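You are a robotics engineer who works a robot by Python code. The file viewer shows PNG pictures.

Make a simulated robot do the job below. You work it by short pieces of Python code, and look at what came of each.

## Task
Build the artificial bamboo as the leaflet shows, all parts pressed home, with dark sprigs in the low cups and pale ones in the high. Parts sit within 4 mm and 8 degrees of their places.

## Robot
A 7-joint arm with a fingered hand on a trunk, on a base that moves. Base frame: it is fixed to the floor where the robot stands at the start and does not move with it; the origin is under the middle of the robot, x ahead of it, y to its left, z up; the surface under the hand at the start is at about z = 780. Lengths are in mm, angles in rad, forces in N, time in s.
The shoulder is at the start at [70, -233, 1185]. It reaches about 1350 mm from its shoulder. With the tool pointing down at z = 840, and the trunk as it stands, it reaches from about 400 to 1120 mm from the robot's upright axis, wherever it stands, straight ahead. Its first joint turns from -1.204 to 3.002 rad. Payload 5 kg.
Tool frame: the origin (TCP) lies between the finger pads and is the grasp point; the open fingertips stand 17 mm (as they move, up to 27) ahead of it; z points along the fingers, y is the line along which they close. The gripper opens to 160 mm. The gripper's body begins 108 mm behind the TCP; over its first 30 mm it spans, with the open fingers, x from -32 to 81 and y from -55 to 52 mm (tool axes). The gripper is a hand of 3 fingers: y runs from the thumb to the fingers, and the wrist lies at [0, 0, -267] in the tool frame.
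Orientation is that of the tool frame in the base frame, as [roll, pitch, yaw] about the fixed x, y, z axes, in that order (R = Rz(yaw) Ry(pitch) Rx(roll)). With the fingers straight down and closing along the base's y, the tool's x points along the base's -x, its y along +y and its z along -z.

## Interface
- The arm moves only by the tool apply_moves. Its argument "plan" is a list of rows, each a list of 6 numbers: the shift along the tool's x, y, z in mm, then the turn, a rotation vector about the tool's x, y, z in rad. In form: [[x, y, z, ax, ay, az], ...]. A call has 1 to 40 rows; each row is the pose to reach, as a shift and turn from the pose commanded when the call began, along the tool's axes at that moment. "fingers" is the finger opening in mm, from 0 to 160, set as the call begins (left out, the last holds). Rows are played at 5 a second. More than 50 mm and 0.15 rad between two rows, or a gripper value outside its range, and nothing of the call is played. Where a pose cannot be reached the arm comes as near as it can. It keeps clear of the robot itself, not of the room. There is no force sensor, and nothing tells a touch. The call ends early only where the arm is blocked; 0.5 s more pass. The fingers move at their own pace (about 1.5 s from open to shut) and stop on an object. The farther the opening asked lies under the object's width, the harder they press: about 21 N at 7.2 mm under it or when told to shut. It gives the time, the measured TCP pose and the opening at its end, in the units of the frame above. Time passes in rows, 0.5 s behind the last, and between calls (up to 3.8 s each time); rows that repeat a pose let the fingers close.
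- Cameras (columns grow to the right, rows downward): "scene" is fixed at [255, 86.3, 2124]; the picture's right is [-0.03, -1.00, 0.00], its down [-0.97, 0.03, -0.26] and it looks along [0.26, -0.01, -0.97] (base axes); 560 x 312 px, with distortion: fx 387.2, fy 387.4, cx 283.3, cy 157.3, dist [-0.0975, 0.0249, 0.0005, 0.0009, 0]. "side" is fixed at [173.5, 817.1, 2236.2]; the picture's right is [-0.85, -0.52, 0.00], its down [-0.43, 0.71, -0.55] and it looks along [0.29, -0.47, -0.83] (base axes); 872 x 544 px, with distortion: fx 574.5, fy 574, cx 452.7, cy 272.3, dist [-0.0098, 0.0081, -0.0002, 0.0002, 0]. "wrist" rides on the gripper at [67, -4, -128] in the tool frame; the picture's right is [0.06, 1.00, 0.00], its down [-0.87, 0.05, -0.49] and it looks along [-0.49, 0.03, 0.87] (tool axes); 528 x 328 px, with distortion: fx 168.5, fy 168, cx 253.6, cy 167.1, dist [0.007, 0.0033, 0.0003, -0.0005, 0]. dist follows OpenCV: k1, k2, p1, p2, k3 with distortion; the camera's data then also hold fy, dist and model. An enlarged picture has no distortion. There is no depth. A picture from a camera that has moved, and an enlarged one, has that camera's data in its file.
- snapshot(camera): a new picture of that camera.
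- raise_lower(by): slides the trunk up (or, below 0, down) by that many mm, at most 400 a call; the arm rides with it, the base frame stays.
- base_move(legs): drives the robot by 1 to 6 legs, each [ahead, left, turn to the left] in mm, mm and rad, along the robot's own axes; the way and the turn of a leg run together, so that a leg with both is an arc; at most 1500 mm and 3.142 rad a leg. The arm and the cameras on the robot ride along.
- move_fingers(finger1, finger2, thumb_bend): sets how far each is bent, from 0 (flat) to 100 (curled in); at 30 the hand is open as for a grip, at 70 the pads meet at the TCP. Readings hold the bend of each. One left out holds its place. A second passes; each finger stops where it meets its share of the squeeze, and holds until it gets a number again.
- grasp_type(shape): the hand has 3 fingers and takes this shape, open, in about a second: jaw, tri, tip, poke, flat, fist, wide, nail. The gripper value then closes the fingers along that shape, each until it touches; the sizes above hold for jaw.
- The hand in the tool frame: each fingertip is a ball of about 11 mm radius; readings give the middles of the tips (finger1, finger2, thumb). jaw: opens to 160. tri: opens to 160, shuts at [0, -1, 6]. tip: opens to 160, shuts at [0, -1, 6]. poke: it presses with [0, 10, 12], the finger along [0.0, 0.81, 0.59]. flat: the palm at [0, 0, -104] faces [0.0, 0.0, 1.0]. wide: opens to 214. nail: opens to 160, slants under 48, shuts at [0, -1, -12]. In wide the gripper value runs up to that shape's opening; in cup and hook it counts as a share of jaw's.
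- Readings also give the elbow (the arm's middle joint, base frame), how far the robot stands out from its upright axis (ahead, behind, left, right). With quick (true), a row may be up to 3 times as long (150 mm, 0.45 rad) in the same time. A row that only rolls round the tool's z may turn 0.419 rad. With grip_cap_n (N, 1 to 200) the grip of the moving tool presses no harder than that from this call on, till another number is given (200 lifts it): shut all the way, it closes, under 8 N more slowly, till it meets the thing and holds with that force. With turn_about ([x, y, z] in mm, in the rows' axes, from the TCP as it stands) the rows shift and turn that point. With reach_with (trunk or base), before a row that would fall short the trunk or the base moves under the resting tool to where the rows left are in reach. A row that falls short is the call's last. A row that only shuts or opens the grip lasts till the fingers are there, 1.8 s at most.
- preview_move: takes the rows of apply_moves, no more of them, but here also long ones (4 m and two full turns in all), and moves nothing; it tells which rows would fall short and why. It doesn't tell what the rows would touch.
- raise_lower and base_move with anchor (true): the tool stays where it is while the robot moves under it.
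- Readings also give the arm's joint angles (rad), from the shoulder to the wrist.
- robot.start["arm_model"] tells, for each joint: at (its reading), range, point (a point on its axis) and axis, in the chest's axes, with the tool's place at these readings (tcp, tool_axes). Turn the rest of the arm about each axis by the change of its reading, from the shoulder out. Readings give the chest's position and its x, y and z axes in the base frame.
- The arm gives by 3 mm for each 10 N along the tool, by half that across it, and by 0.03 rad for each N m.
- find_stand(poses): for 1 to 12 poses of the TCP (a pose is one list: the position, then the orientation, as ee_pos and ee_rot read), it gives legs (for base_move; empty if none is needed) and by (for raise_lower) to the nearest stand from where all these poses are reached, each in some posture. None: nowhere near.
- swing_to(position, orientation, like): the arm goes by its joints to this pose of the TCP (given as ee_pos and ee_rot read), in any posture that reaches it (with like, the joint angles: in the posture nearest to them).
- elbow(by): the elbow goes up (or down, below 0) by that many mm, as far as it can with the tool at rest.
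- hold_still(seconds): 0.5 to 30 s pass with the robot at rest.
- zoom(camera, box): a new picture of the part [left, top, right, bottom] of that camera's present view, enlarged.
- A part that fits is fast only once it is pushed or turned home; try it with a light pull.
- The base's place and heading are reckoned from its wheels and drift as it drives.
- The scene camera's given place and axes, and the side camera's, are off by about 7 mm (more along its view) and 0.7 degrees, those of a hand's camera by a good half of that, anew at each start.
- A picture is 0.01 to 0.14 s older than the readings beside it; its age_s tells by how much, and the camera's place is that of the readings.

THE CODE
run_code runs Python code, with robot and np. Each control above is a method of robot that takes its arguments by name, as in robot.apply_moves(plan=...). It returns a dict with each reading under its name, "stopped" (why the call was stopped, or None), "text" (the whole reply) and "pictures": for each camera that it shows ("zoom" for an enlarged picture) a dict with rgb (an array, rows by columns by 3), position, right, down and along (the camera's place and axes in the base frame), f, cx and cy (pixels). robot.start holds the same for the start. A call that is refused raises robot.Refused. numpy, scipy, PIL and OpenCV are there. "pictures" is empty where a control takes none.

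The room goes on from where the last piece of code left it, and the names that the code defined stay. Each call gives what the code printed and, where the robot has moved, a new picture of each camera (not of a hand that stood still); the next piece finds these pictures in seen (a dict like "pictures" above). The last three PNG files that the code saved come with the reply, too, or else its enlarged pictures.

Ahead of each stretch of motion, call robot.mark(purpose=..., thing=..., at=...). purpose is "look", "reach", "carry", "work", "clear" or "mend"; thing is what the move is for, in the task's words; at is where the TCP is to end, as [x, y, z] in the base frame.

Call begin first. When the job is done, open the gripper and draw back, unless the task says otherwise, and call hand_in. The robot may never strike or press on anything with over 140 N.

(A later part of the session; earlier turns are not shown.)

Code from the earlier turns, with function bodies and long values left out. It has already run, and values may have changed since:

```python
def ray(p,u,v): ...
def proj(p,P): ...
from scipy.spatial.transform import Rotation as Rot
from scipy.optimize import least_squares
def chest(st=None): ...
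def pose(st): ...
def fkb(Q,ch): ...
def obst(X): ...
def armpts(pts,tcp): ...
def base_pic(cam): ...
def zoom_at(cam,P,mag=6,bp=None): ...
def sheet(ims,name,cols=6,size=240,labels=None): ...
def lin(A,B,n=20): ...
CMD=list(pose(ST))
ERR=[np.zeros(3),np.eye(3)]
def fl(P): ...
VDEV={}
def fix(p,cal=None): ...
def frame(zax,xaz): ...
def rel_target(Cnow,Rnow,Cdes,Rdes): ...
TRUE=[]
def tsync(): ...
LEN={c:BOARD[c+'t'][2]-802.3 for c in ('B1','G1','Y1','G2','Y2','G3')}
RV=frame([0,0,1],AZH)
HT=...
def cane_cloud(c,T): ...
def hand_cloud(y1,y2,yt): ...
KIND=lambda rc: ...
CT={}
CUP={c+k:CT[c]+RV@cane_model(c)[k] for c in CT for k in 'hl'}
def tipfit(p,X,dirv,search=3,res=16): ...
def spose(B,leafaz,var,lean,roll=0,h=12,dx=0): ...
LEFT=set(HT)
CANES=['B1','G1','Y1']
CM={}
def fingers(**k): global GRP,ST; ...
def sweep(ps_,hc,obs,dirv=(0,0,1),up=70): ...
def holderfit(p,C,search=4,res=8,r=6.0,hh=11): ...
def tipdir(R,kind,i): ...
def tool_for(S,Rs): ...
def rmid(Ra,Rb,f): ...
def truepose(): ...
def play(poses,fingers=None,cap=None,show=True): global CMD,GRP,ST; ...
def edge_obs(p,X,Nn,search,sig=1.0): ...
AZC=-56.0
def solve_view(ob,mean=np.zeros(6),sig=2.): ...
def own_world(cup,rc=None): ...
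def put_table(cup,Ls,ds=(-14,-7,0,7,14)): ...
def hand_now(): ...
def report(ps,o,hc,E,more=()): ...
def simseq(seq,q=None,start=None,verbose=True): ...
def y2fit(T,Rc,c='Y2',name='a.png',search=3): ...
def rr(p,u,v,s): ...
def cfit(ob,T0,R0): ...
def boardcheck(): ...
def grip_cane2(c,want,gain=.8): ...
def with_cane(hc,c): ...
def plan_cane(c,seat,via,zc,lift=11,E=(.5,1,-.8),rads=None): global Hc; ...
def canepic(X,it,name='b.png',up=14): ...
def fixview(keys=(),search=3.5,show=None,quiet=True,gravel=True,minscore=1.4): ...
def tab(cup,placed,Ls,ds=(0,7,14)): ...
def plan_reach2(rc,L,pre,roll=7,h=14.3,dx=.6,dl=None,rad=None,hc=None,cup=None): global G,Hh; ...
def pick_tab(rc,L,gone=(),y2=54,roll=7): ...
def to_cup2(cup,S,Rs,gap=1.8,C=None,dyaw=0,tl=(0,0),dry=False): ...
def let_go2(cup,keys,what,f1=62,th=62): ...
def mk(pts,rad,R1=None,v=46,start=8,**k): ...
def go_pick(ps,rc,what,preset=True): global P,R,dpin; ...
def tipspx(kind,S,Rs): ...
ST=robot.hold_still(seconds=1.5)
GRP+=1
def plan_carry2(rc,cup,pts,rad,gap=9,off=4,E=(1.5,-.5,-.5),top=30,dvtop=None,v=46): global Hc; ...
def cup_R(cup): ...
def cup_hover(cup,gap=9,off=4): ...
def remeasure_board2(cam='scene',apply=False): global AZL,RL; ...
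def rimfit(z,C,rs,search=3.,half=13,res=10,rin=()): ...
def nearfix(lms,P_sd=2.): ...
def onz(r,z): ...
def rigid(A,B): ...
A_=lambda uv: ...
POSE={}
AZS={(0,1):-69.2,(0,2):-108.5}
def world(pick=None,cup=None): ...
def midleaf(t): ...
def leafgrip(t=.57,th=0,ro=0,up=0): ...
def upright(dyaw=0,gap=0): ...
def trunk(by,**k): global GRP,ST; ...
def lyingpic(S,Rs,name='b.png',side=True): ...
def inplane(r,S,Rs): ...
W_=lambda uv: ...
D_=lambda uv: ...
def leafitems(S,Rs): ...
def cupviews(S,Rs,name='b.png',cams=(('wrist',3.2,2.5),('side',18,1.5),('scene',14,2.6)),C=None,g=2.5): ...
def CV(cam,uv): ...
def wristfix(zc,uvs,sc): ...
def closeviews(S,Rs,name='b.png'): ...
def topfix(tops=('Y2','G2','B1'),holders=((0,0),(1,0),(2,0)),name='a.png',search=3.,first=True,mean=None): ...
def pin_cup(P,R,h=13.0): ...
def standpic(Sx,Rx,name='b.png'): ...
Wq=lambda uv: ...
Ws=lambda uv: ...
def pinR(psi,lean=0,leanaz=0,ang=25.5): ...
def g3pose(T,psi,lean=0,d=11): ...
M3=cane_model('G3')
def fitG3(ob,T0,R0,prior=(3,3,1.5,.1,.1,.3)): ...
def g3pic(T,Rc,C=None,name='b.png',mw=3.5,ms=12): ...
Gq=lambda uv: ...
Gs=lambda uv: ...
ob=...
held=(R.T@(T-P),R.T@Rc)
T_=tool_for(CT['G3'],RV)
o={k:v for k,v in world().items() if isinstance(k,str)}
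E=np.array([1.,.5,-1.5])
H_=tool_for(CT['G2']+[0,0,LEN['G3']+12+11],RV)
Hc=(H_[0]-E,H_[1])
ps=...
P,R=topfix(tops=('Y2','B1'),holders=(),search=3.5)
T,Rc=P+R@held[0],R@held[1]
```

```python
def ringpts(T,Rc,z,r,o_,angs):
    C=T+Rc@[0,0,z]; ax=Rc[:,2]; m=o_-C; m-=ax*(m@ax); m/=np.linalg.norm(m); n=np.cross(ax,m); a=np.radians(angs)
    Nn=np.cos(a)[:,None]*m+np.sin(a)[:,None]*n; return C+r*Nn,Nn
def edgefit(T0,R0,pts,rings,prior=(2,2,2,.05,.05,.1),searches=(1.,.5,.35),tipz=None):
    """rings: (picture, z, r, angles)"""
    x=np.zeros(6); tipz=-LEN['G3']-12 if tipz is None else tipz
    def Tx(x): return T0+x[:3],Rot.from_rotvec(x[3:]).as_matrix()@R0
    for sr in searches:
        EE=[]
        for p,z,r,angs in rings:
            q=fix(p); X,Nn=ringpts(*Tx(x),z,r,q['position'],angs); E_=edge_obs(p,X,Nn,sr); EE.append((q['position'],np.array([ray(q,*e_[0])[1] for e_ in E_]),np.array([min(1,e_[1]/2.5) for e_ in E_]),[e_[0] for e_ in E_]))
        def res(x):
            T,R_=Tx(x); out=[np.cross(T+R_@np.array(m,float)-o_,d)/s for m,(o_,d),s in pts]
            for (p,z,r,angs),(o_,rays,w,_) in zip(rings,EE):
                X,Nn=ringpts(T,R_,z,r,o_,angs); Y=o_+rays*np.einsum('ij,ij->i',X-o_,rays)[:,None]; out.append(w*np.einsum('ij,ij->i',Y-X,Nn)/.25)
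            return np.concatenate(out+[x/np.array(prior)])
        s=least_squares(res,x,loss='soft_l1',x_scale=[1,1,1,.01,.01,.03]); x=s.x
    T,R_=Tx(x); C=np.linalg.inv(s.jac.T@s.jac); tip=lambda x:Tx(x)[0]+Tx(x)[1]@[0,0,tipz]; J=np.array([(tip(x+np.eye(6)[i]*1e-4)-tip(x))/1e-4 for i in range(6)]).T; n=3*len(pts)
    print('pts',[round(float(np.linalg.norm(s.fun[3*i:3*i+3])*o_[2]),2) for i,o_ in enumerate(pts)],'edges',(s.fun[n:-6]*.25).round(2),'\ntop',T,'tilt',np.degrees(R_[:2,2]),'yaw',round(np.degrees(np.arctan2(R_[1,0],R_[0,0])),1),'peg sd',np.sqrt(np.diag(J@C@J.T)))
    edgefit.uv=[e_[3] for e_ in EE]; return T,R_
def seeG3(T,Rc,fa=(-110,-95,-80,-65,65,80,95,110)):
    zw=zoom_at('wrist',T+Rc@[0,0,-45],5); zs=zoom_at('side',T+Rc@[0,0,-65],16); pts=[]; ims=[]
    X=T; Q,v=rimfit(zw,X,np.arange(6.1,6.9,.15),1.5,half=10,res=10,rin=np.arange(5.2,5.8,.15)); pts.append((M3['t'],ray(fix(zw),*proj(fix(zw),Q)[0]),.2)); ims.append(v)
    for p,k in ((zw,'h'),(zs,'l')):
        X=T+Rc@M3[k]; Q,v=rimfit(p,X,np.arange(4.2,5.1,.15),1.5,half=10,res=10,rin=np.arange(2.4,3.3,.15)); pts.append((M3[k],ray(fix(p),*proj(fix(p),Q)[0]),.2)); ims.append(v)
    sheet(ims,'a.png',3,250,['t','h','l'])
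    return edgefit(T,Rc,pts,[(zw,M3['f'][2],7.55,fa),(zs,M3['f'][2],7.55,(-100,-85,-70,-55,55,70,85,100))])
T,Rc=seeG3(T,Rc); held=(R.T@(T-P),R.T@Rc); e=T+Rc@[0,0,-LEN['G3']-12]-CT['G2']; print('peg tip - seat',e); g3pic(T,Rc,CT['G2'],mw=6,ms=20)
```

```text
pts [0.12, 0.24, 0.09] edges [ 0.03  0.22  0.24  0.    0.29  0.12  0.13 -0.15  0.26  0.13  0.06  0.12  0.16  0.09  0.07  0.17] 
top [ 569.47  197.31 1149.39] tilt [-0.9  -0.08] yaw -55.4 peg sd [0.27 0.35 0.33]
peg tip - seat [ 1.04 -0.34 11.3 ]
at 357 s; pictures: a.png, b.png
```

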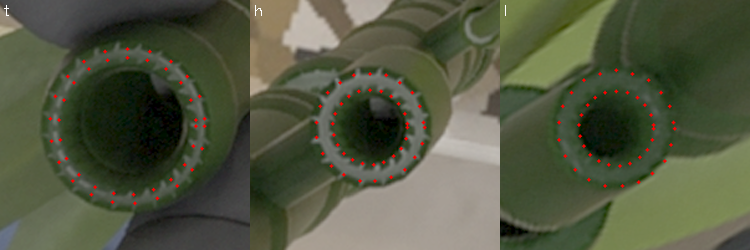

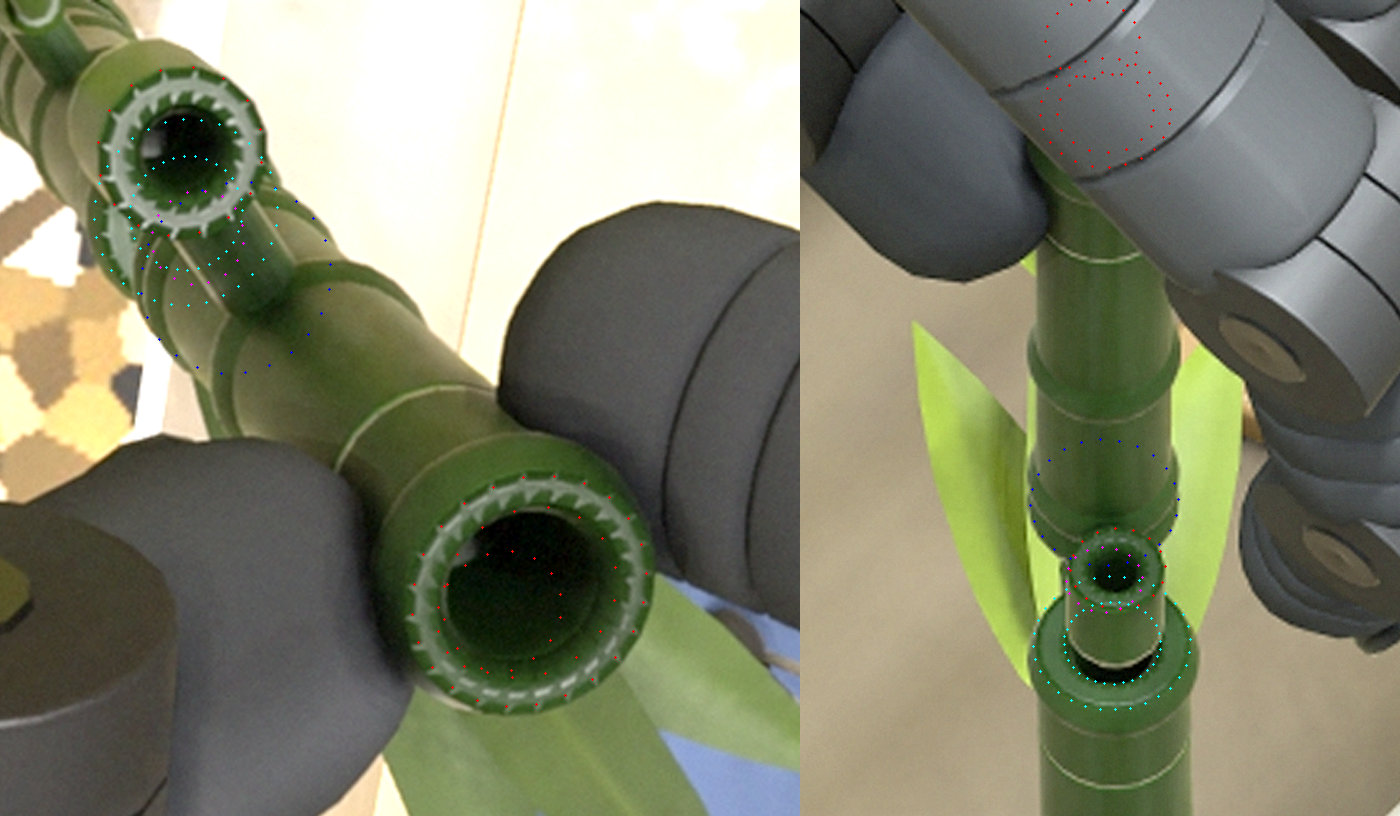

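```python
t_=rel_target(T,Rc,CT['G2']+[0,0,LEN['G3']+12+2.5],RV); L=lin(tuple(CMD),t_,2); L[0]=(np.r_[t_[0][:2]*.8+CMD[0][:2]*.2,L[0][0][2]],L[0][1]); play(L); print(ST['fingertips'])
P,R=topfix(tops=('Y2',),holders=(),search=3,name=None); T,Rc=seeG3(P+R@held[0],R@held[1]); h0=held; held=(R.T@(T-P),R.T@Rc); e=T+Rc@[0,0,-LEN['G3']-12]-CT['G2']; print('peg tip - seat',e,held[0]-h0[0]); g3pic(T,Rc,CT['G2'],mw=6,ms=20)
```

```text
t 358.1 rows 2 tcp [ 579.4  205.6 1127.5] err [ 0.27  1.61 -1.67] rot err(mrad) [ 3. -3.  3.] gap 15.1 q [-0.25  2.15 -0.51  2.05 -0.88  0.26 -0.69] elb [ 383.  146. 1808.]
[[14.3, 22.0, 6.1], [-14.9, 55.0, 5.0], [0.7, -3.9, 0.7]]
view dev [-0.79 -1.06 -1.12] [ 2.8 -5.1 -2.5] cost 10.9 gravel 8 all 8 true [ 580.06  205.14 1129.38] true-cmd [0.94 1.15 0.21] [-3. -8.  4.]
 topfix dev [-1.92 -1.42 -1.37] [ 1.8 -2.5 -1.6] cost 10.2 [('g-140_22', 0.06), ('g-85_-22', 0.13), ('g-57_-22', 0.12), ('g-30_-22', 0.1), ('g30_22', 0.11), ('g57_-22', 0.12), ('g57_22', 0.03), ('g85_22', 0.23), ('Y2', 0.05)] true-cmd [1.7  0.84 0.22] [-2. -5.  4.]
pts [0.08, 0.09, 0.01] edges [ 0.31  0.14  0.18 -0.05  0.33  0.24  0.37 -0.04 -0.12  0.06  0.    0.03 -0.03 -0.03 -0.01  0.29] 
top [ 570.53  198.73 1141.49] tilt [ 0.56 -0.44] yaw -55.4 peg sd [0.26 0.33 0.31]
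peg tip - seat [-0.15  1.63  3.4 ] [ 0.04 -0.09 -0.26]
at 358 s; pictures: scene, wrist, side, a.png, b.png
```

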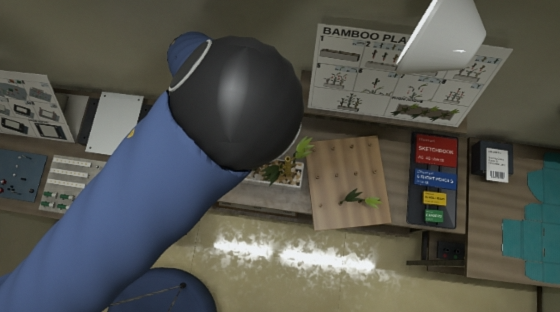

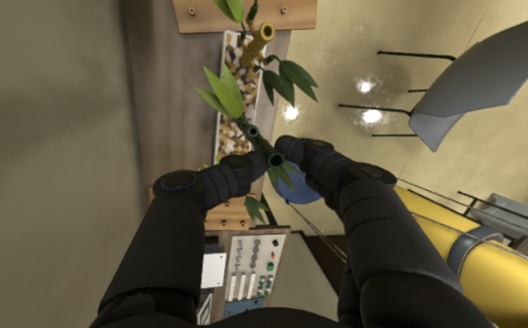

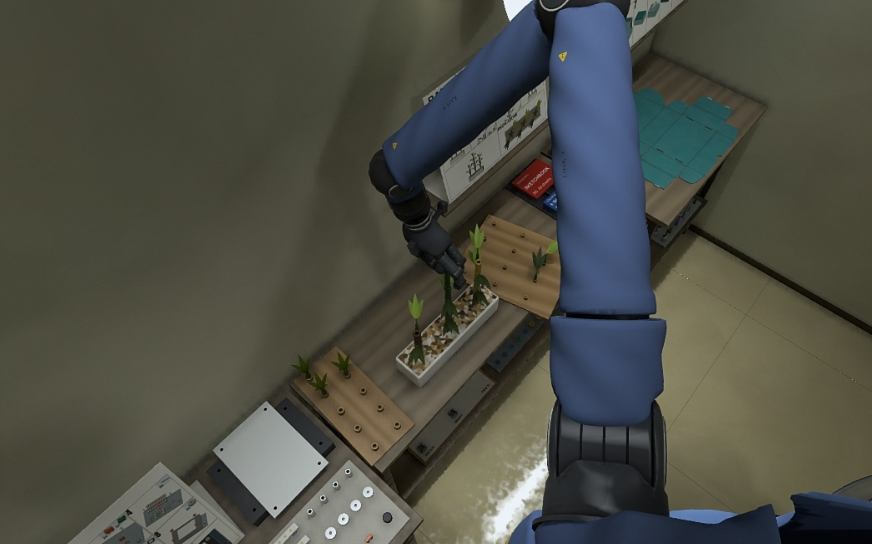

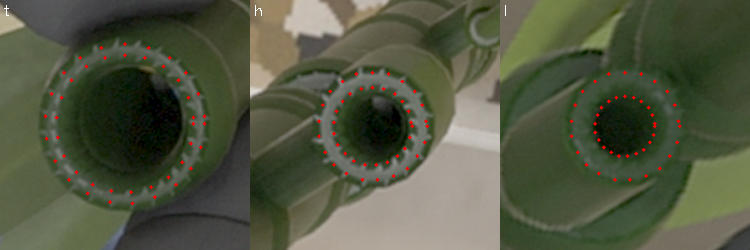

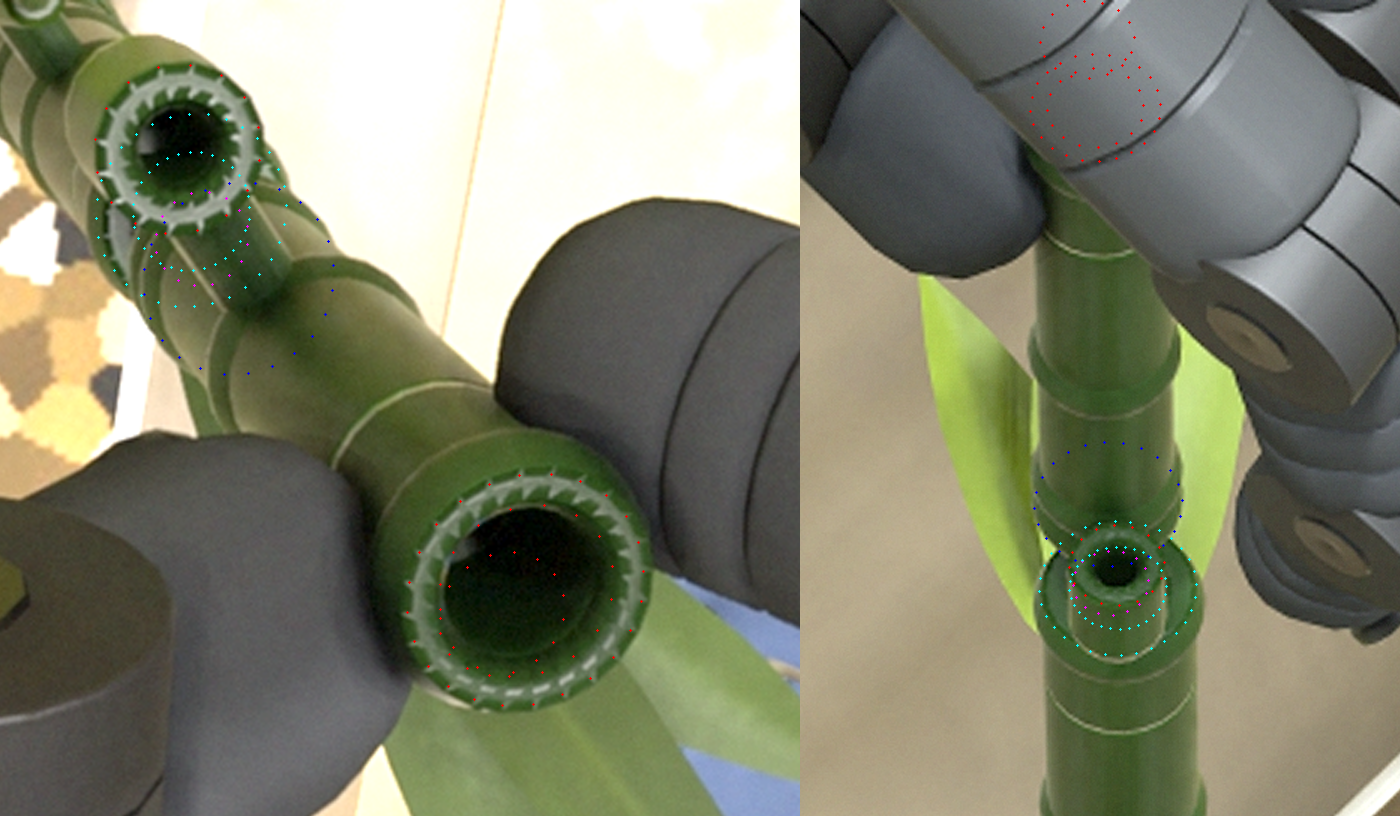

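```python
play([(CMD[0]+[.1,-1.4,-2.3],CMD[1])])
P,R=topfix(tops=('Y2',),holders=(),search=3,name=None); T,Rc=seeG3(P+R@held[0],R@held[1]); e=T+Rc@[0,0,-LEN['G3']-12]-CT['G2']; print('peg tip - seat',e); g3pic(T,Rc,CT['G2'],mw=6,ms=20)
```

```text
t 358.7 rows 1 tcp [ 580.3  204.6 1126. ] err [ 1.07  2.01 -0.87] rot err(mrad) [ 3. -3.  3.] gap 15.1 q [-0.25  2.15 -0.51  2.05 -0.88  0.25 -0.69] elb [ 387.  144. 1810.]
view dev [-0.79 -0.28 -1.17] [ 2.7 -3.5 -0.1] cost 4.8 gravel 7 all 7 true [ 580.87  203.04 1126.69] true-cmd [ 1.65  0.45 -0.18] [-2. -6.  4.]
 topfix dev [-1.22 -0.45 -1.28] [ 2.2 -2.4  0.2] cost 4.3 [('g-140_22', 0.06), ('g-85_-22', 0.11), ('g-57_-22', 0.11), ('g-30_-22', 0.1), ('g30_22', 0.06), ('g57_-22', 0.02), ('g57_22', 0.06), ('Y2', 0.0)] true-cmd [ 1.94  0.3  -0.16] [-2. -5.  4.]
pts [0.05, 0.08, 0.05] edges [ 0.22  0.18  0.08  0.04  0.1   0.29 -0.09 -0.01  0.32  0.14  0.03  0.04  0.18  0.01  0.12 -0.11] 
top [ 570.83  196.65 1138.52] tilt [ 1.24 -1.49] yaw -55.4 peg sd [0.25 0.3  0.3 ]
peg tip - seat [-0.9   1.17  0.47]
at 359 s; pictures: scene, wrist, side, a.png, b.png
```

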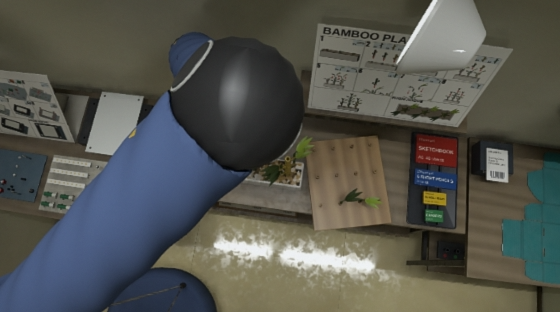

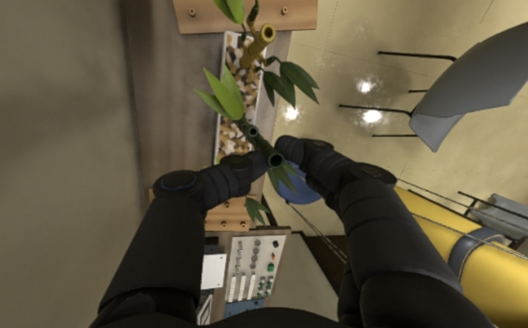

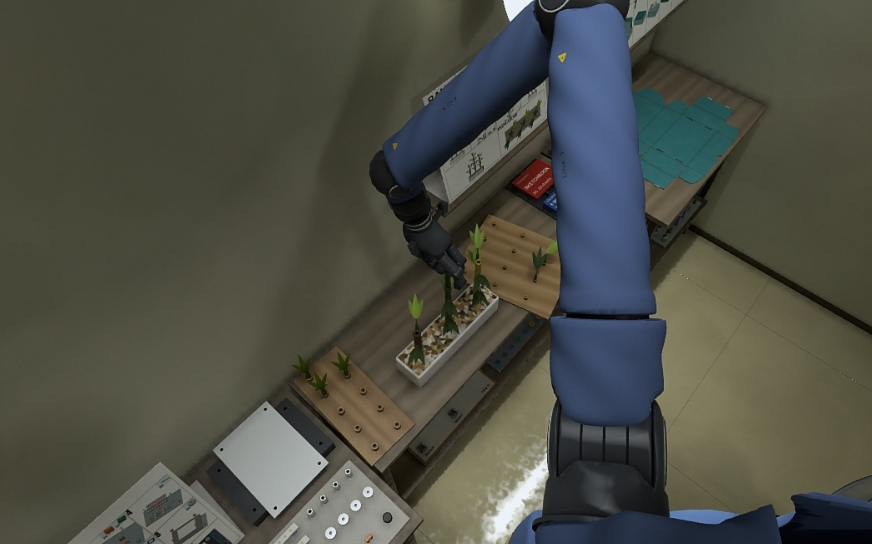

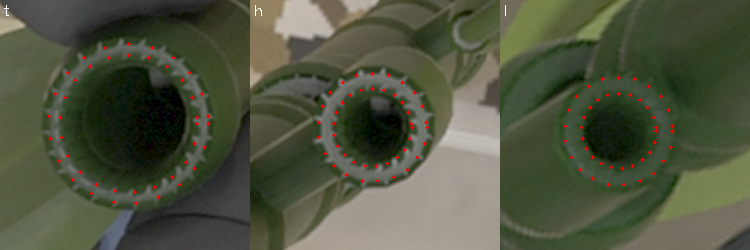

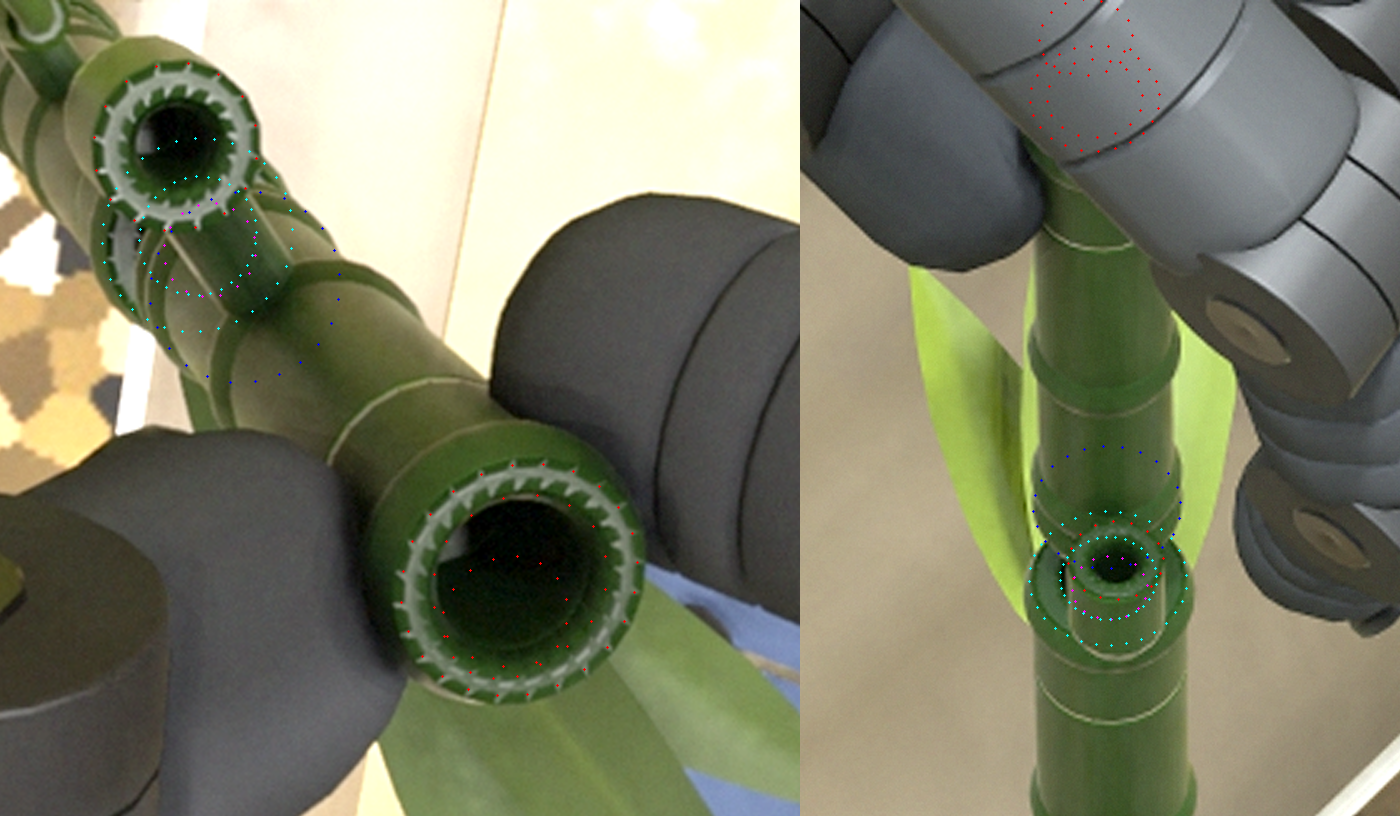

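```python
held=(R.T@(T-P),R.T@Rc); depth=T[2]-CT['G3'][2]; C0=CMD[0].copy(); R0=CMD[1].copy(); d=np.array([-.8,1.,0])
robot.mark(purpose='work',thing='thin green cane onto the middle green cane',at=fl(P-[0,0,depth]))
zt=R0[:,2]; u=np.array([0,0,-.15])+.15*zt*(zt@[0,0,-1.]); u=u/-u[2]; u[:2]*=.7
play([(C0+d*f-[0,0,z],R0) for f,z in ((.8,2),(1,5.5),(1,9),(1,depth))]+[(C0+d-[0,0,depth]+u*x,R0) for x in (3.5,6.5,8.5)]); print(ST['fingertips'])
P,R=topfix(tops=('Y2',),holders=(),search=3,name=None); Th=P+R@held[0]; T,Rc=seeG3(CT['G3'].copy(),RV); print('top - place',T-CT['G3'],'hand past seat',T[2]-Th[2]); g3pic(T,Rc,CT['G2'],mw=6,ms=20)
```

```text
t 360.6 rows 7 tcp [ 579.1  204.1 1111.4] err [1.29 0.87 5.45] rot err(mrad) [0. 2. 3.] gap 16.1 q [-0.28  2.12 -0.49  2.04 -0.88  0.23 -0.69] elb [ 395.  139. 1794.]
[[14.3, 22.0, 6.1], [-14.9, 55.0, 5.0], [-0.1, -5.1, 0.1]]
view dev [-0.53 -0.8  -1.73] [ 1.6 -0.4 -1.1] cost 10.8 gravel 7 all 7 true [ 578.51  203.38 1109.4 ] true-cmd [0.7  0.15 3.44] [-5. -1.  4.]
 topfix dev [-0.88 -0.73 -1.74] [ 1.7  0.4 -0.7] cost 10.0 [('g-140_22', 0.06), ('g-85_-22', 0.09), ('g-57_-22', 0.11), ('g-30_-22', 0.1), ('g30_22', 0.12), ('g57_-22', 0.34), ('g57_22', 0.04), ('Y2', 0.05)] true-cmd [0.93 0.19 3.43] [-5.  0.  4.]
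pts [0.23, 0.45, 0.15] edges [ 0.09 -0.01  0.15  0.29 -0.25  0.09  0.07  0.02  0.16  0.07 -0.01 -0.31  0.22 -0.07 -0.07 -0.2 ] 
top [ 570.75  199.16 1126.68] tilt [0.6  1.27] yaw -55.7 peg sd [0.28 0.42 0.36]
top - place [0.93 1.39 0.58] hand past seat 5.414284922958814
at 361 s; pictures: scene, wrist, side, a.png, b.png
```

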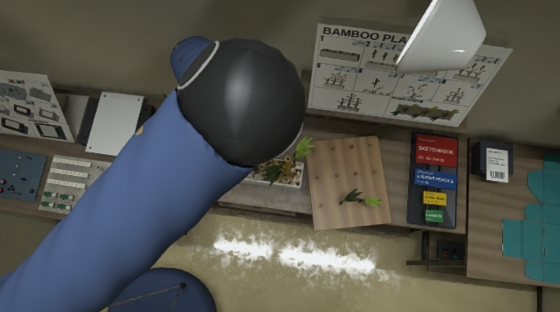

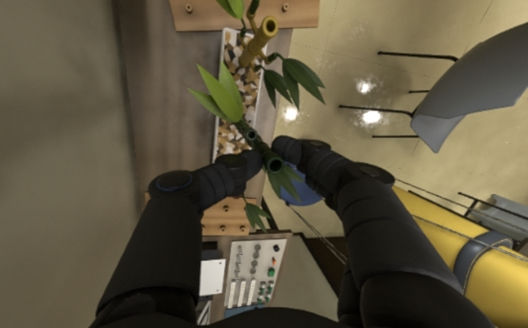

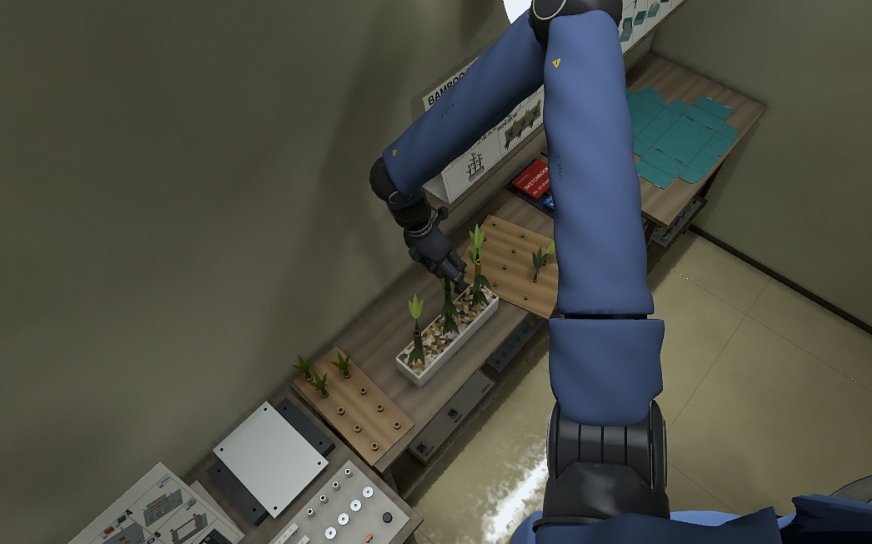

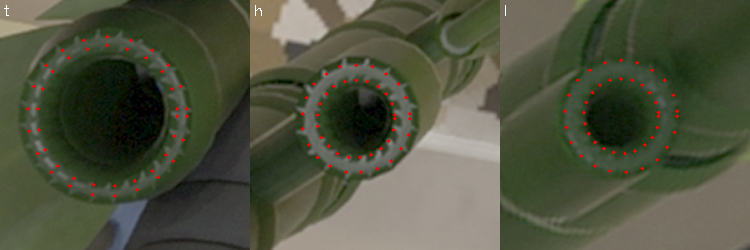

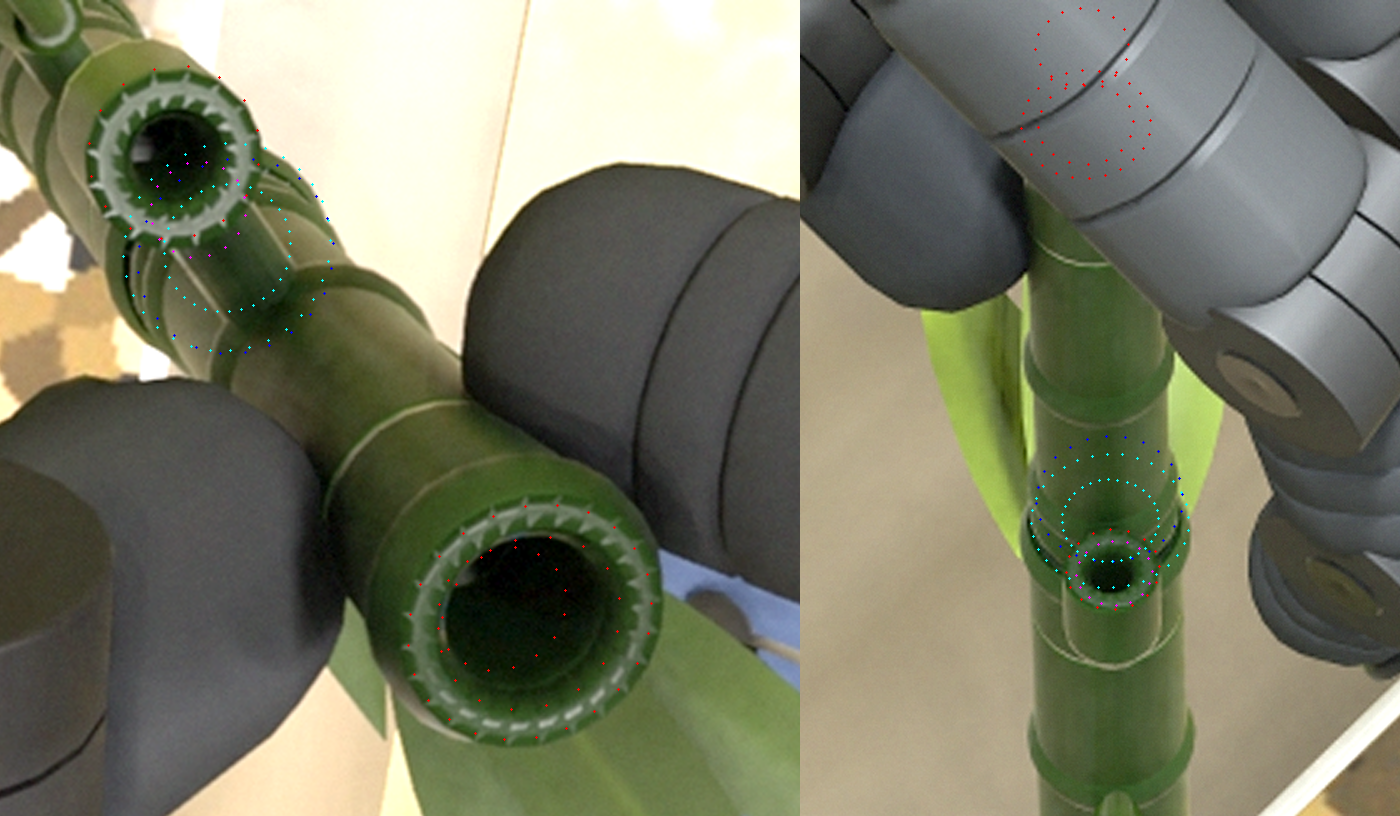

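```python
robot.mark(purpose='clear',thing='thin green cane',at=fl(CMD[0]))
fingers(finger1=61,thumb_bend=63); CANES.append('G3')
P,R=topfix(tops=('Y2',),holders=(),search=3,name=None); tsync(); T,Rc=seeG3(CT['G3'].copy(),RV); print('top - place',T-CT['G3']); g3pic(T,Rc,CT['G2'],mw=6,ms=20)
print({k:(T+Rc@M3[k]-CUP['G3'+k]).round(2) for k in 'hl'})
```

```text
bend [61.0, 48.0, 63.0] tips [[14.9, 29.6, 6.7], [-14.9, 55.0, 5.0], [0.1, -25.1, 4.8]] gap 41.4
dropped g57_22; view dev [-0.29 -0.78 -1.02] [ 4.7 -2.   0.6] cost 5.6 gravel 6 all 6 true [ 579.5   203.89 1105.24] true-cmd [ 1.69  0.67 -0.71] [-3. -6.  4.]
 topfix dev [-0.14 -1.5  -1.31] [ 2.8 -2.3  0.3] cost 5.3 [('g-140_22', 0.11), ('g-85_-22', 0.11), ('g-57_-22', 0.16), ('g-30_-22', 0.05), ('g30_22', 0.09), ('g57_-22', 0.02), ('Y2', 0.04)] true-cmd [ 1.59  0.15 -0.6 ] [-1. -6.  4.]
pts [0.05, 0.06, 0.04] edges [ 0.24  0.34 -0.15  0.35  0.24  0.3   0.13  0.16 -0.17  0.16  0.09 -0.08 -0.04  0.07  0.17 -0.04] 
top [ 569.86  197.66 1127.72] tilt [ 1.14 -1.69] yaw -55.5 peg sd [0.27 0.35 0.31]
top - place [ 0.04 -0.11  1.62]
{'h': array([-0.39,  0.61,  0.77]), 'l': array([-0.92,  1.24,  2.52])}
at 362 s; pictures: scene, wrist, side, a.png, b.png
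```

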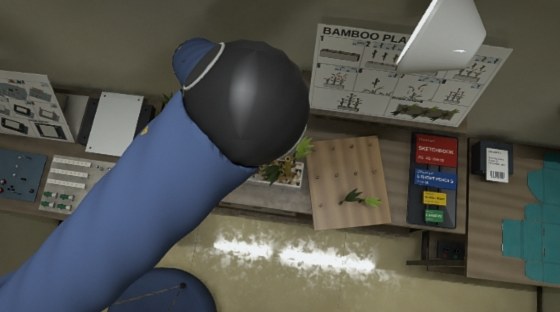

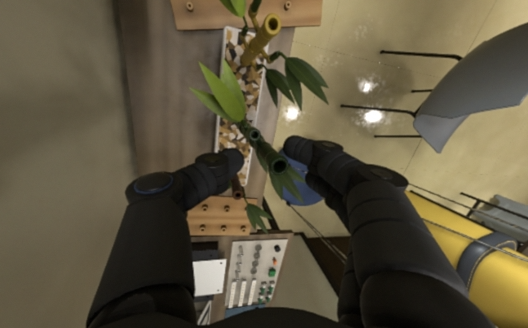

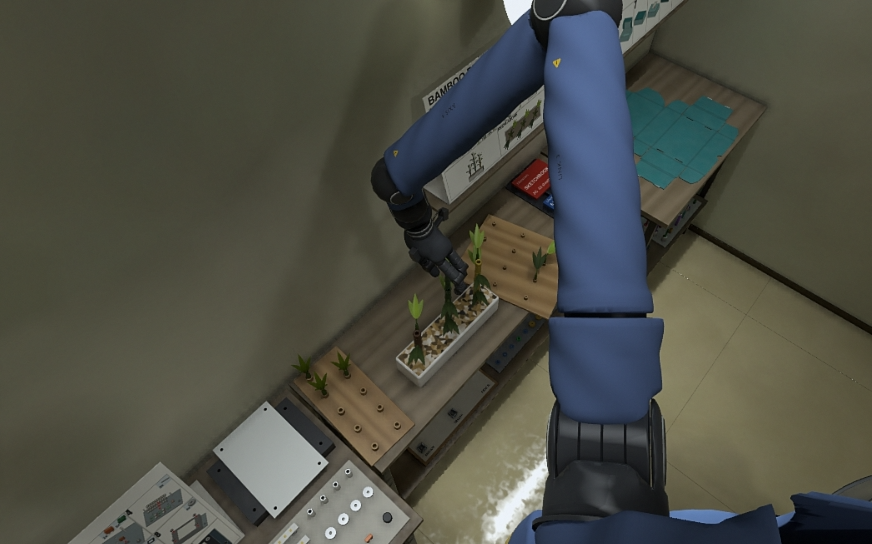

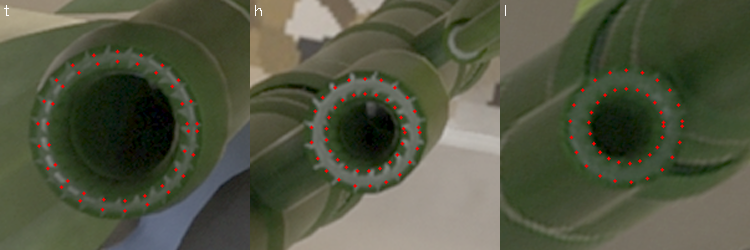

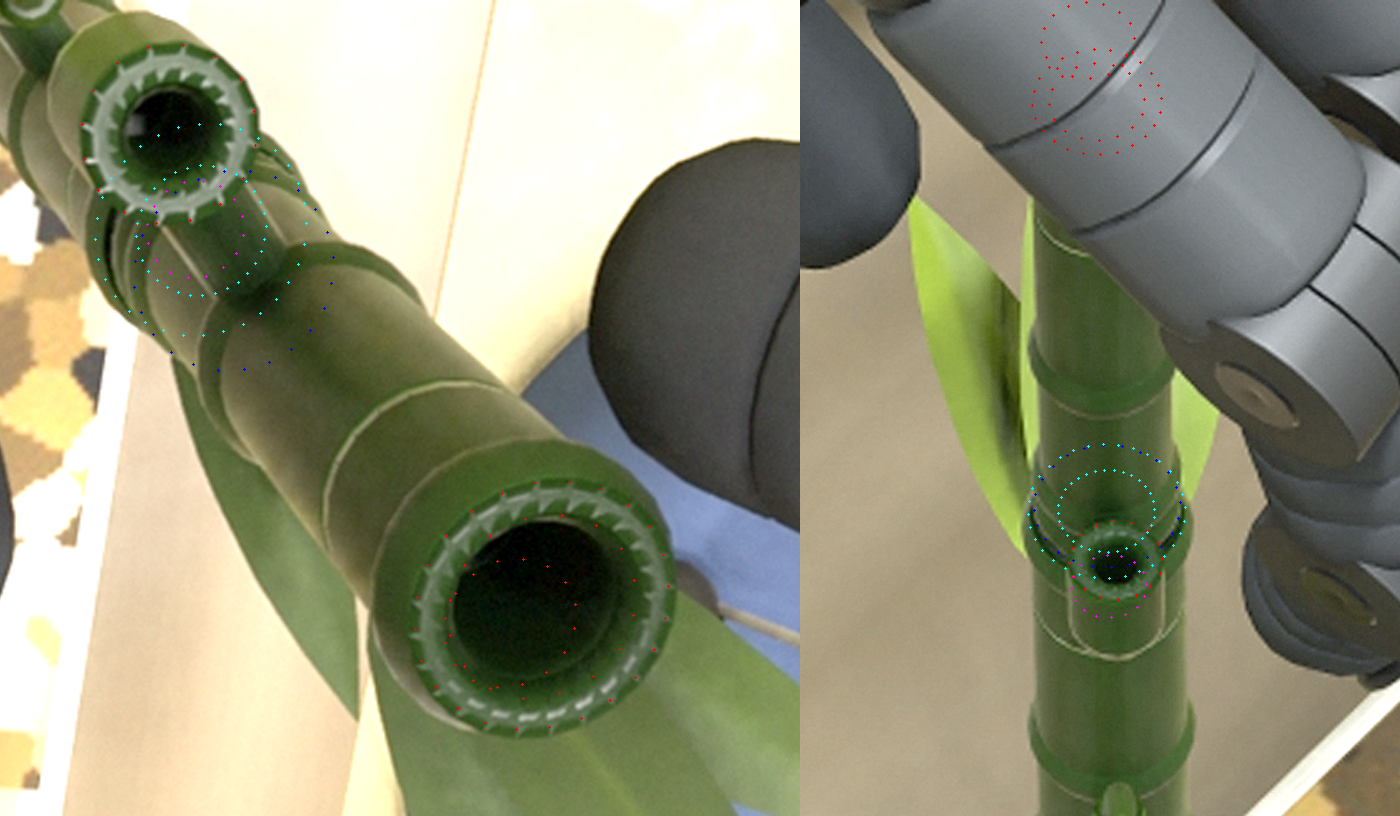

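```python
def pick_tab(rc,L,gone=(),y2=54,roll=7):
    g=spose(HT[rc],AZS[rc],'C',L,roll,14.3,.6); o={k:v for k,v in world(rc).items() if k not in gone}
    print(rc,'lean',L,'roll',roll,'gone',gone,sweep(g,hand_cloud(25,y2,-20),o,up=63))
def sprig_seq(cup_,rc,L,dz):
    la=AZC+(0 if cup_[2]=='h' else 180); g=spose(HT[rc],AZS[rc],'C',L,7,14.3,.6); p=spose(CUP[cup_],la,'C',L+2,-3,14,.6)
    return [('',(np.array([470,-20,1100.]),g[1]),dz),(f'{rc} pick',g,dz),('',(np.array([450,-60,1000.]),g[1]),dz),('mid',(np.array([470,100,1160.]),rmid(g[1],p[1],.7)),dz),(cup_+' over',(p[0]+[0,0,35],p[1]),dz),(cup_+' put',p,dz),(cup_+' exit',(p[0]+[0,0,85],p[1]),dz)]
print(chest(ST)[0])
for L in (24,30): pick_tab((0,1),L)
pick_tab((0,2),12); pick_tab((0,2),12,gone=((0,1),)); pick_tab((0,2),30,gone=((0,1),))
put_table('G3l',(24,30),(-7,0,7))
for L in (22,26,30): print(L); simseq(sprig_seq('G3l',(0,1),L,0))
```

```text
[ -25.9  739.4 1535.2]
(0, 1) lean 24 roll 7 gone () [('board', 9.0, 'tht'), ((0, 1), 9.9, 'tht'), ((0, 2), 52.6, 'cam')]
(0, 1) lean 30 roll 7 gone () [('board', 8.3, 'tht'), ((0, 1), 10.1, 'tht'), ((0, 2), 45.9, 'cam')]
(0, 2) lean 12 roll 7 gone () [((0, 1), 0.6, 'tht'), ((0, 2), 9.5, 'tht'), ('board', 10.5, 'tht')]
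(0, 2) lean 12 roll 7 gone ((0, 1),) [((0, 2), 9.5, 'tht'), ('board', 10.5, 'tht'), ('shelf', 131.6, 'palm')]
(0, 2) lean 30 roll 7 gone ((0, 1),) [('board', 8.3, 'tht'), ((0, 2), 10.0, 'tht'), ('shelf', 145.6, 'palm')]
24 -7 put [('G3', 5.9, 'tht'), ('G2', 32.6, 'tht')] leave [('own', 9.7, 'tht'), ('G3', 13.4, 'f1t')]
24 0 put [('G3', 7.2, 'tht'), ('G2', 33.1, 'tht')] leave [('own', 7.4, 'tht'), ('G3', 11.2, 'f1t')]
24 7 put [('G3', 8.4, 'tht'), ('G2', 33.6, 'tht')] leave [('own', 3.8, 'th'), ('G3', 8.9, 'f1t')]
30 -7 put [('G3', 5.9, 'tht'), ('G2', 32.8, 'tht')] leave [('own', 10.0, 'tht'), ('G3', 13.6, 'f1t')]
30 0 put [('G3', 7.2, 'tht'), ('G2', 33.3, 'tht')] leave [('own', 7.3, 'th'), ('G3', 11.4, 'f1t')]
30 7 put [('G3', 8.4, 'tht'), ('G2', 33.8, 'tht')] leave [('own', 3.2, 'th'), ('G3', 9.2, 'f1t')]
22
('(0, 1) pick', 0, 0.57, 0.79, 28, np.float64(0.0)) [-0.12  1.55 -1.07  1.09 -0.68  0.75 -1.42]
('mid', 0, 0.21, 0.21, 192, np.float64(0.0)) [ 0.76  2.35 -1.6   2.24 -0.33 -0.02  1.  ]
('G3l over', 0, 0.13, 0.13, 169, np.float64(0.0)) [ 0.53  1.95 -1.03  2.38 -1.09 -0.51  2.53]
('G3l put', 0, 0.14, 0.16, 157, np.float64(0.0)) [ 0.51  1.9  -1.08  2.35 -1.04 -0.57  2.51]
('G3l exit', 0, 0.1, 0.1, 186, np.float64(0.0)) [ 0.56  2.01 -0.96  2.41 -1.15 -0.42  2.55]
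26
('(0, 1) pick', 0, 0.52, 0.52, -2, np.float64(0.0)) [-0.15  1.46 -0.91  0.94 -0.95  0.79 -1.65]
('mid', 0, 0.2, 0.2, 210, np.float64(0.0)) [ 0.76  2.36 -1.66  2.26 -0.22 -0.05  0.95]
('G3l over', 0, 0.1, 0.11, 161, np.float64(0.1)) [ 0.47  1.92 -0.99  2.41 -1.14 -0.61  2.6 ]
('G3l put', 0, 0.12, 0.14, 150, np.float64(0.0)) [ 0.45  1.87 -1.04  2.38 -1.09 -0.67  2.58]
('G3l exit', 0, 0.07, 0.07, 182, np.float64(0.0)) [ 0.51  1.98 -0.92  2.44 -1.2  -0.51  2.62]
30
('(0, 1) pick', 0, 0.11, 0.11, -39, np.float64(0.0)) [ 0.04  1.32 -0.89  0.62 -1.36  0.72 -2.04]
('mid', 0, 0.0, 0.08, 224, np.float64(0.0)) [-1.07  0.6   1.44  2.24 -1.39 -0.23  0.7 ]
('G3l over', 0, 0.0, 0.0, 210, np.float64(25.3)) [-1.15  1.07  1.03  2.4  -1.46 -0.83  2.26]
('G3l put', 0, 0.0, 0.0, 205, np.float64(17.6)) [-1.15  1.14  0.93  2.37 -1.46 -0.87  2.35]
('G3l exit', 0, 0.0, 0.0, 223, np.float64(35.4)) [-1.15  1.    1.16  2.43 -1.46 -0.77  2.17]
at 362 s; pictures: none, as the robot has not moved
```

```python
def why(q,dz):
    ch_=chest(ST); p,r,pts,axs=[x[0] for x in fkb(np.array(q)[None],(ch_[0]+[0,0,dz],ch_[1]))]; Xa,ra=armpts(pts[None],p[None]); d=(obst(Xa)-ra)[0]; i=int(d.argmin()); return i,round(float(d[i])),Xa[0,i].round(),pts[3:].round().tolist()
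print(why([-0.15,1.46,-0.91,0.94,-0.95,0.79,-1.65],0))
rc=(0,1)
for L in (26,29):
  g=spose(HT[rc],AZS[rc],'C',L,7,14.3,.6); p=spose(CUP['G3l'],124,'C',L+2,-3,14,.6)
  for dz in (-140,-220):
    print(L,dz); simseq([('',(np.array([500,60,1180.]),rmid(CMD[1],g[1],.3)),0),('above',(g[0]+[0,0,70-dz],g[1]),0),('hover',(g[0]+[0,0,70],g[1]),dz),('pick',g,dz),('up',(g[0]+[0,0,50],g[1]),dz),('',(g[0]+[0,0,50-dz],g[1]),0),('mid',(np.array([470,100,1160.]),rmid(g[1],p[1],.7)),0),('over',(p[0]+[0,0,35],p[1]),0),('put',p,0),('exit',(p[0]+[0,0,85],p[1]),0)])
```

```text
(15, -2, array([ 560., -141., 1132.]), [[328.0, 38.0, 1441.0], [560.0, -141.0, 1132.0], [525.0, -179.0, 1053.0], [510.0, -159.0, 1004.0]])
26 -140
('above', 0, 0.39, 0.68, 34, np.float64(0.0)) [-0.06  1.89 -1.22  1.35 -0.58  0.95 -1.32]
('hover', -140, 0.52, 0.68, 38, np.float64(0.0)) [-0.07  1.89 -1.22  1.35 -0.57  0.95 -1.31]
('pick', -140, 0.72, 0.79, 23, np.float64(0.0)) [-0.12  1.77 -1.16  1.26 -0.59  0.91 -1.33]
('up', -140, 0.71, 0.71, 34, np.float64(0.0)) [-0.08  1.86 -1.2   1.33 -0.57  0.94 -1.31]
('mid', 0, 0.19, 0.19, 210, np.float64(0.0)) [ 0.96  2.38 -1.68  2.26 -0.41 -0.06  0.92]
('over', 0, 0.1, 0.11, 168, np.float64(0.0)) [ 0.73  1.88 -1.16  2.41 -1.25 -0.62  2.6 ]
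('put', 0, 0.12, 0.14, 159, np.float64(0.0)) [ 0.7   1.84 -1.22  2.37 -1.19 -0.68  2.57]
('exit', 0, 0.07, 0.07, 182, np.float64(0.0)) [ 0.76  1.92 -1.07  2.44 -1.34 -0.52  2.62]
26 -220
('above', 0, 0.37, 0.56, -4, np.float64(0.0)) [-0.03  2.   -1.24  1.41 -0.6   1.   -1.33]
('hover', -220, 0.32, 0.56, 38, np.float64(0.0)) [-0.03  2.   -1.24  1.41 -0.6   1.   -1.33]
('pick', -220, 0.6, 0.67, 25, np.float64(0.0)) [-0.05  1.9  -1.22  1.35 -0.59  0.95 -1.32]
('up', -220, 0.59, 0.59, 34, np.float64(0.0)) [-0.03  1.97 -1.24  1.4  -0.59  0.99 -1.32]
('mid', 0, 0.17, 0.17, 209, np.float64(0.0)) [ 1.09  2.39 -1.69  2.25 -0.52 -0.07  0.9 ]
('over', 0, 0.1, 0.11, 173, np.float64(0.0)) [ 0.88  1.86 -1.26  2.4  -1.31 -0.62  2.59]
('put', 0, 0.12, 0.14, 165, np.float64(0.0)) [ 0.85  1.83 -1.33  2.37 -1.24 -0.68  2.57]
('exit', 0, 0.06, 0.06, 184, np.float64(0.0)) [ 0.92  1.9  -1.17  2.44 -1.41 -0.52  2.62]
29 -140
('above', 0, 0.39, 0.7, 33, np.float64(0.0)) [-0.12  1.86 -1.17  1.29 -0.61  1.02 -1.36]
('hover', -140, 0.55, 0.7, 29, np.float64(0.0)) [-0.13  1.86 -1.17  1.3  -0.6   1.02 -1.35]
('pick', -140, 0.74, 0.82, 11, np.float64(0.0)) [-0.21  1.75 -1.07  1.21 -0.64  0.99 -1.38]
('up', -140, 0.73, 0.73, 23, np.float64(0.0)) [-0.15  1.83 -1.15  1.27 -0.6   1.01 -1.35]
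('mid', 0, 0.16, 0.16, 225, np.float64(0.0)) [ 1.03  2.4  -1.73  2.26 -0.38 -0.09  0.87]
('over', 0, 0.08, 0.09, 163, np.float64(0.1)) [ 0.76  1.84 -1.19  2.42 -1.33 -0.69  2.66]
('put', 0, 0.1, 0.12, 155, np.float64(0.0)) [ 0.74  1.81 -1.24  2.39 -1.26 -0.75  2.64]
('exit', 0, 0.04, 0.04, 176, np.float64(0.0)) [ 0.81  1.88 -1.09  2.46 -1.43 -0.58  2.68]
29 -220
('above', 0, 0.38, 0.58, -5, np.float64(0.1)) [-0.08  1.98 -1.21  1.37 -0.62  1.08 -1.36]
('hover', -220, 0.35, 0.58, 29, np.float64(0.0)) [-0.08  1.98 -1.21  1.37 -0.62  1.08 -1.36]
('pick', -220, 0.62, 0.69, 14, np.float64(0.0)) [-0.12  1.88 -1.18  1.3  -0.61  1.03 -1.36]
('up', -220, 0.61, 0.61, 24, np.float64(0.0)) [-0.09  1.95 -1.2   1.35 -0.61  1.06 -1.36]
('mid', 0, 0.15, 0.15, 224, np.float64(0.0)) [ 1.17  2.42 -1.74  2.26 -0.51 -0.1   0.85]
('over', 0, 0.08, 0.08, 170, np.float64(0.1)) [ 0.93  1.83 -1.31  2.42 -1.39 -0.69  2.66]
('put', 0, 0.1, 0.12, 163, np.float64(0.0)) [ 0.9   1.8  -1.37  2.39 -1.31 -0.76  2.64]
('exit', 0, 0.01, 0.01, 178, np.float64(0.0)) [ 0.89  1.87 -1.15  2.46 -1.46 -0.58  2.68]
at 362 s; pictures: none, as the robot has not moved
```

```python
def boardview2(rc,name='a.png',maxd=150,search=4,mean=None,quiet=False,held_out=False):
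    mean=np.zeros(6) if mean is None else mean
    VDEV[GRP]=mean.copy(); bw=base_pic('wrist'); cam=fix(bw); cache={}
    def pic(k,X):
        if k not in cache: cache[k]=zoom_at('wrist',X,5,bw)
        return cache[k]
    for it in range(3):
        ob=[]; ims=[];lb=[]; sr=(search,3,1.5)[it]; txt=''
        for k in sorted(HT,key=lambda k:np.linalg.norm(HT[k]-HT[rc])):
            X=HT[k]; d=X-cam['position']
            if np.linalg.norm(X-HT[rc])>maxd or d@cam['along']<40 or np.linalg.norm(d[:2])>1.9*abs(d[2]): continue
            u,v=proj(cam,X)[0]
            if not(12<u<516 and 14<v<314): continue
            p=pic(k,X); Q,uv,v=holderfit(p,X,sr); ok=holderfit.last[0]>.4 and holderfit.last[1]>(.1 if holderfit.last[0]<.6 else 0); ims.append(v); lb.append(f'{k} {"ok" if ok else "no"}')
            txt+=f'{k} {(Q-X)[:2]} {holderfit.last}; '
            if ok: ob.append((k,p,uv,X,.15 if k==rc else .25))
        for k in LEFT:
            if np.linalg.norm(HT[k]-HT[rc])>75 or (held_out and k==rc): continue
            S_,Rk=POSE[k]
            for i in range(3):
                X=S_+Rk@CM[KIND(k)][f'tip{i}']; dv=tipdir(Rk,KIND(k),i); w=X-cam['position']
                if w@cam['along']<30 or abs(w@dv)/np.linalg.norm(w)/np.linalg.norm(dv)>.93: continue
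                p=pic((k,i),X)
                if p is None: continue
                Q,uv,v=tipfit(p,X,dv,min(sr,3.5))
                if tipfit.last>.25: ob.append((i,p,uv,X,.6)); txt+=f't{k}{i} {np.linalg.norm(Q-X):.1f}; '; ims.append(v); lb.append(f'{k} tip{i} {tipfit.last}')
        s=solve_view(ob,mean,2.5)
    if not quiet: print(txt)
    P,R=truepose(); TRUE.append((CMD[0].copy(),CMD[1].copy(),P,R,pose(ST)[0]))
    if ims and name: sheet(ims,name,min(len(ims),7),190,lb)
    print('view dev',s.x[:3],(1000*s.x[3:]).round(1),'cost',round(s.cost,1),'n',len(ob),'true-cmd',P-CMD[0],(1000*Rot.from_matrix(R@CMD[1].T).as_rotvec()).round())
    return P,R
rc=(0,1); AZL=AZS[rc]; RL=frame([0,0,1],AZL)
G=spose(HT[rc],AZL,'C',27,7,14.3,.6); Hh=(G[0]+[0,0,70],G[1]); top=Hh[0]+[0,0,140]; tsync(); C0=CMD[0].copy()
o=own_world('G3t',rc); o['G3']=cane_cloud('G3',CT['G3'])
ps=mk([(C0+[0,0,48],0),((520,130,1160),.2),((455,-30,1090),.8),(top,1)],[15,60,60],start=10)
report(ps,o,hand_now(),ERR[0]); print(sweep(G,hand_cloud(25,54,-20),o,up=210))
```

```text
13 rows [('G3', (5.1, 'f1t', 0)), ('G2h', (33.1, 'tht', 0)), ('G2', (45.4, 'tht', 0)), ('Y2h', (59.3, 'th', 6)), ('shelf', (70.7, 'palm', 12)), ('Y2', (77.7, 'tht', 6))]
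('arm clearance', 22, 8, 'q end', array([-0.08,  1.88, -1.2 ,  1.33, -0.59,  0.97, -1.33]), 'marg', 0.38)
every row is in reach
[('board', 8.7, 'tht'), ((0, 1), 10.0, 'tht'), ((0, 2), 49.0, 'cam')]
at 362 s; pictures: scene, wrist, side
```

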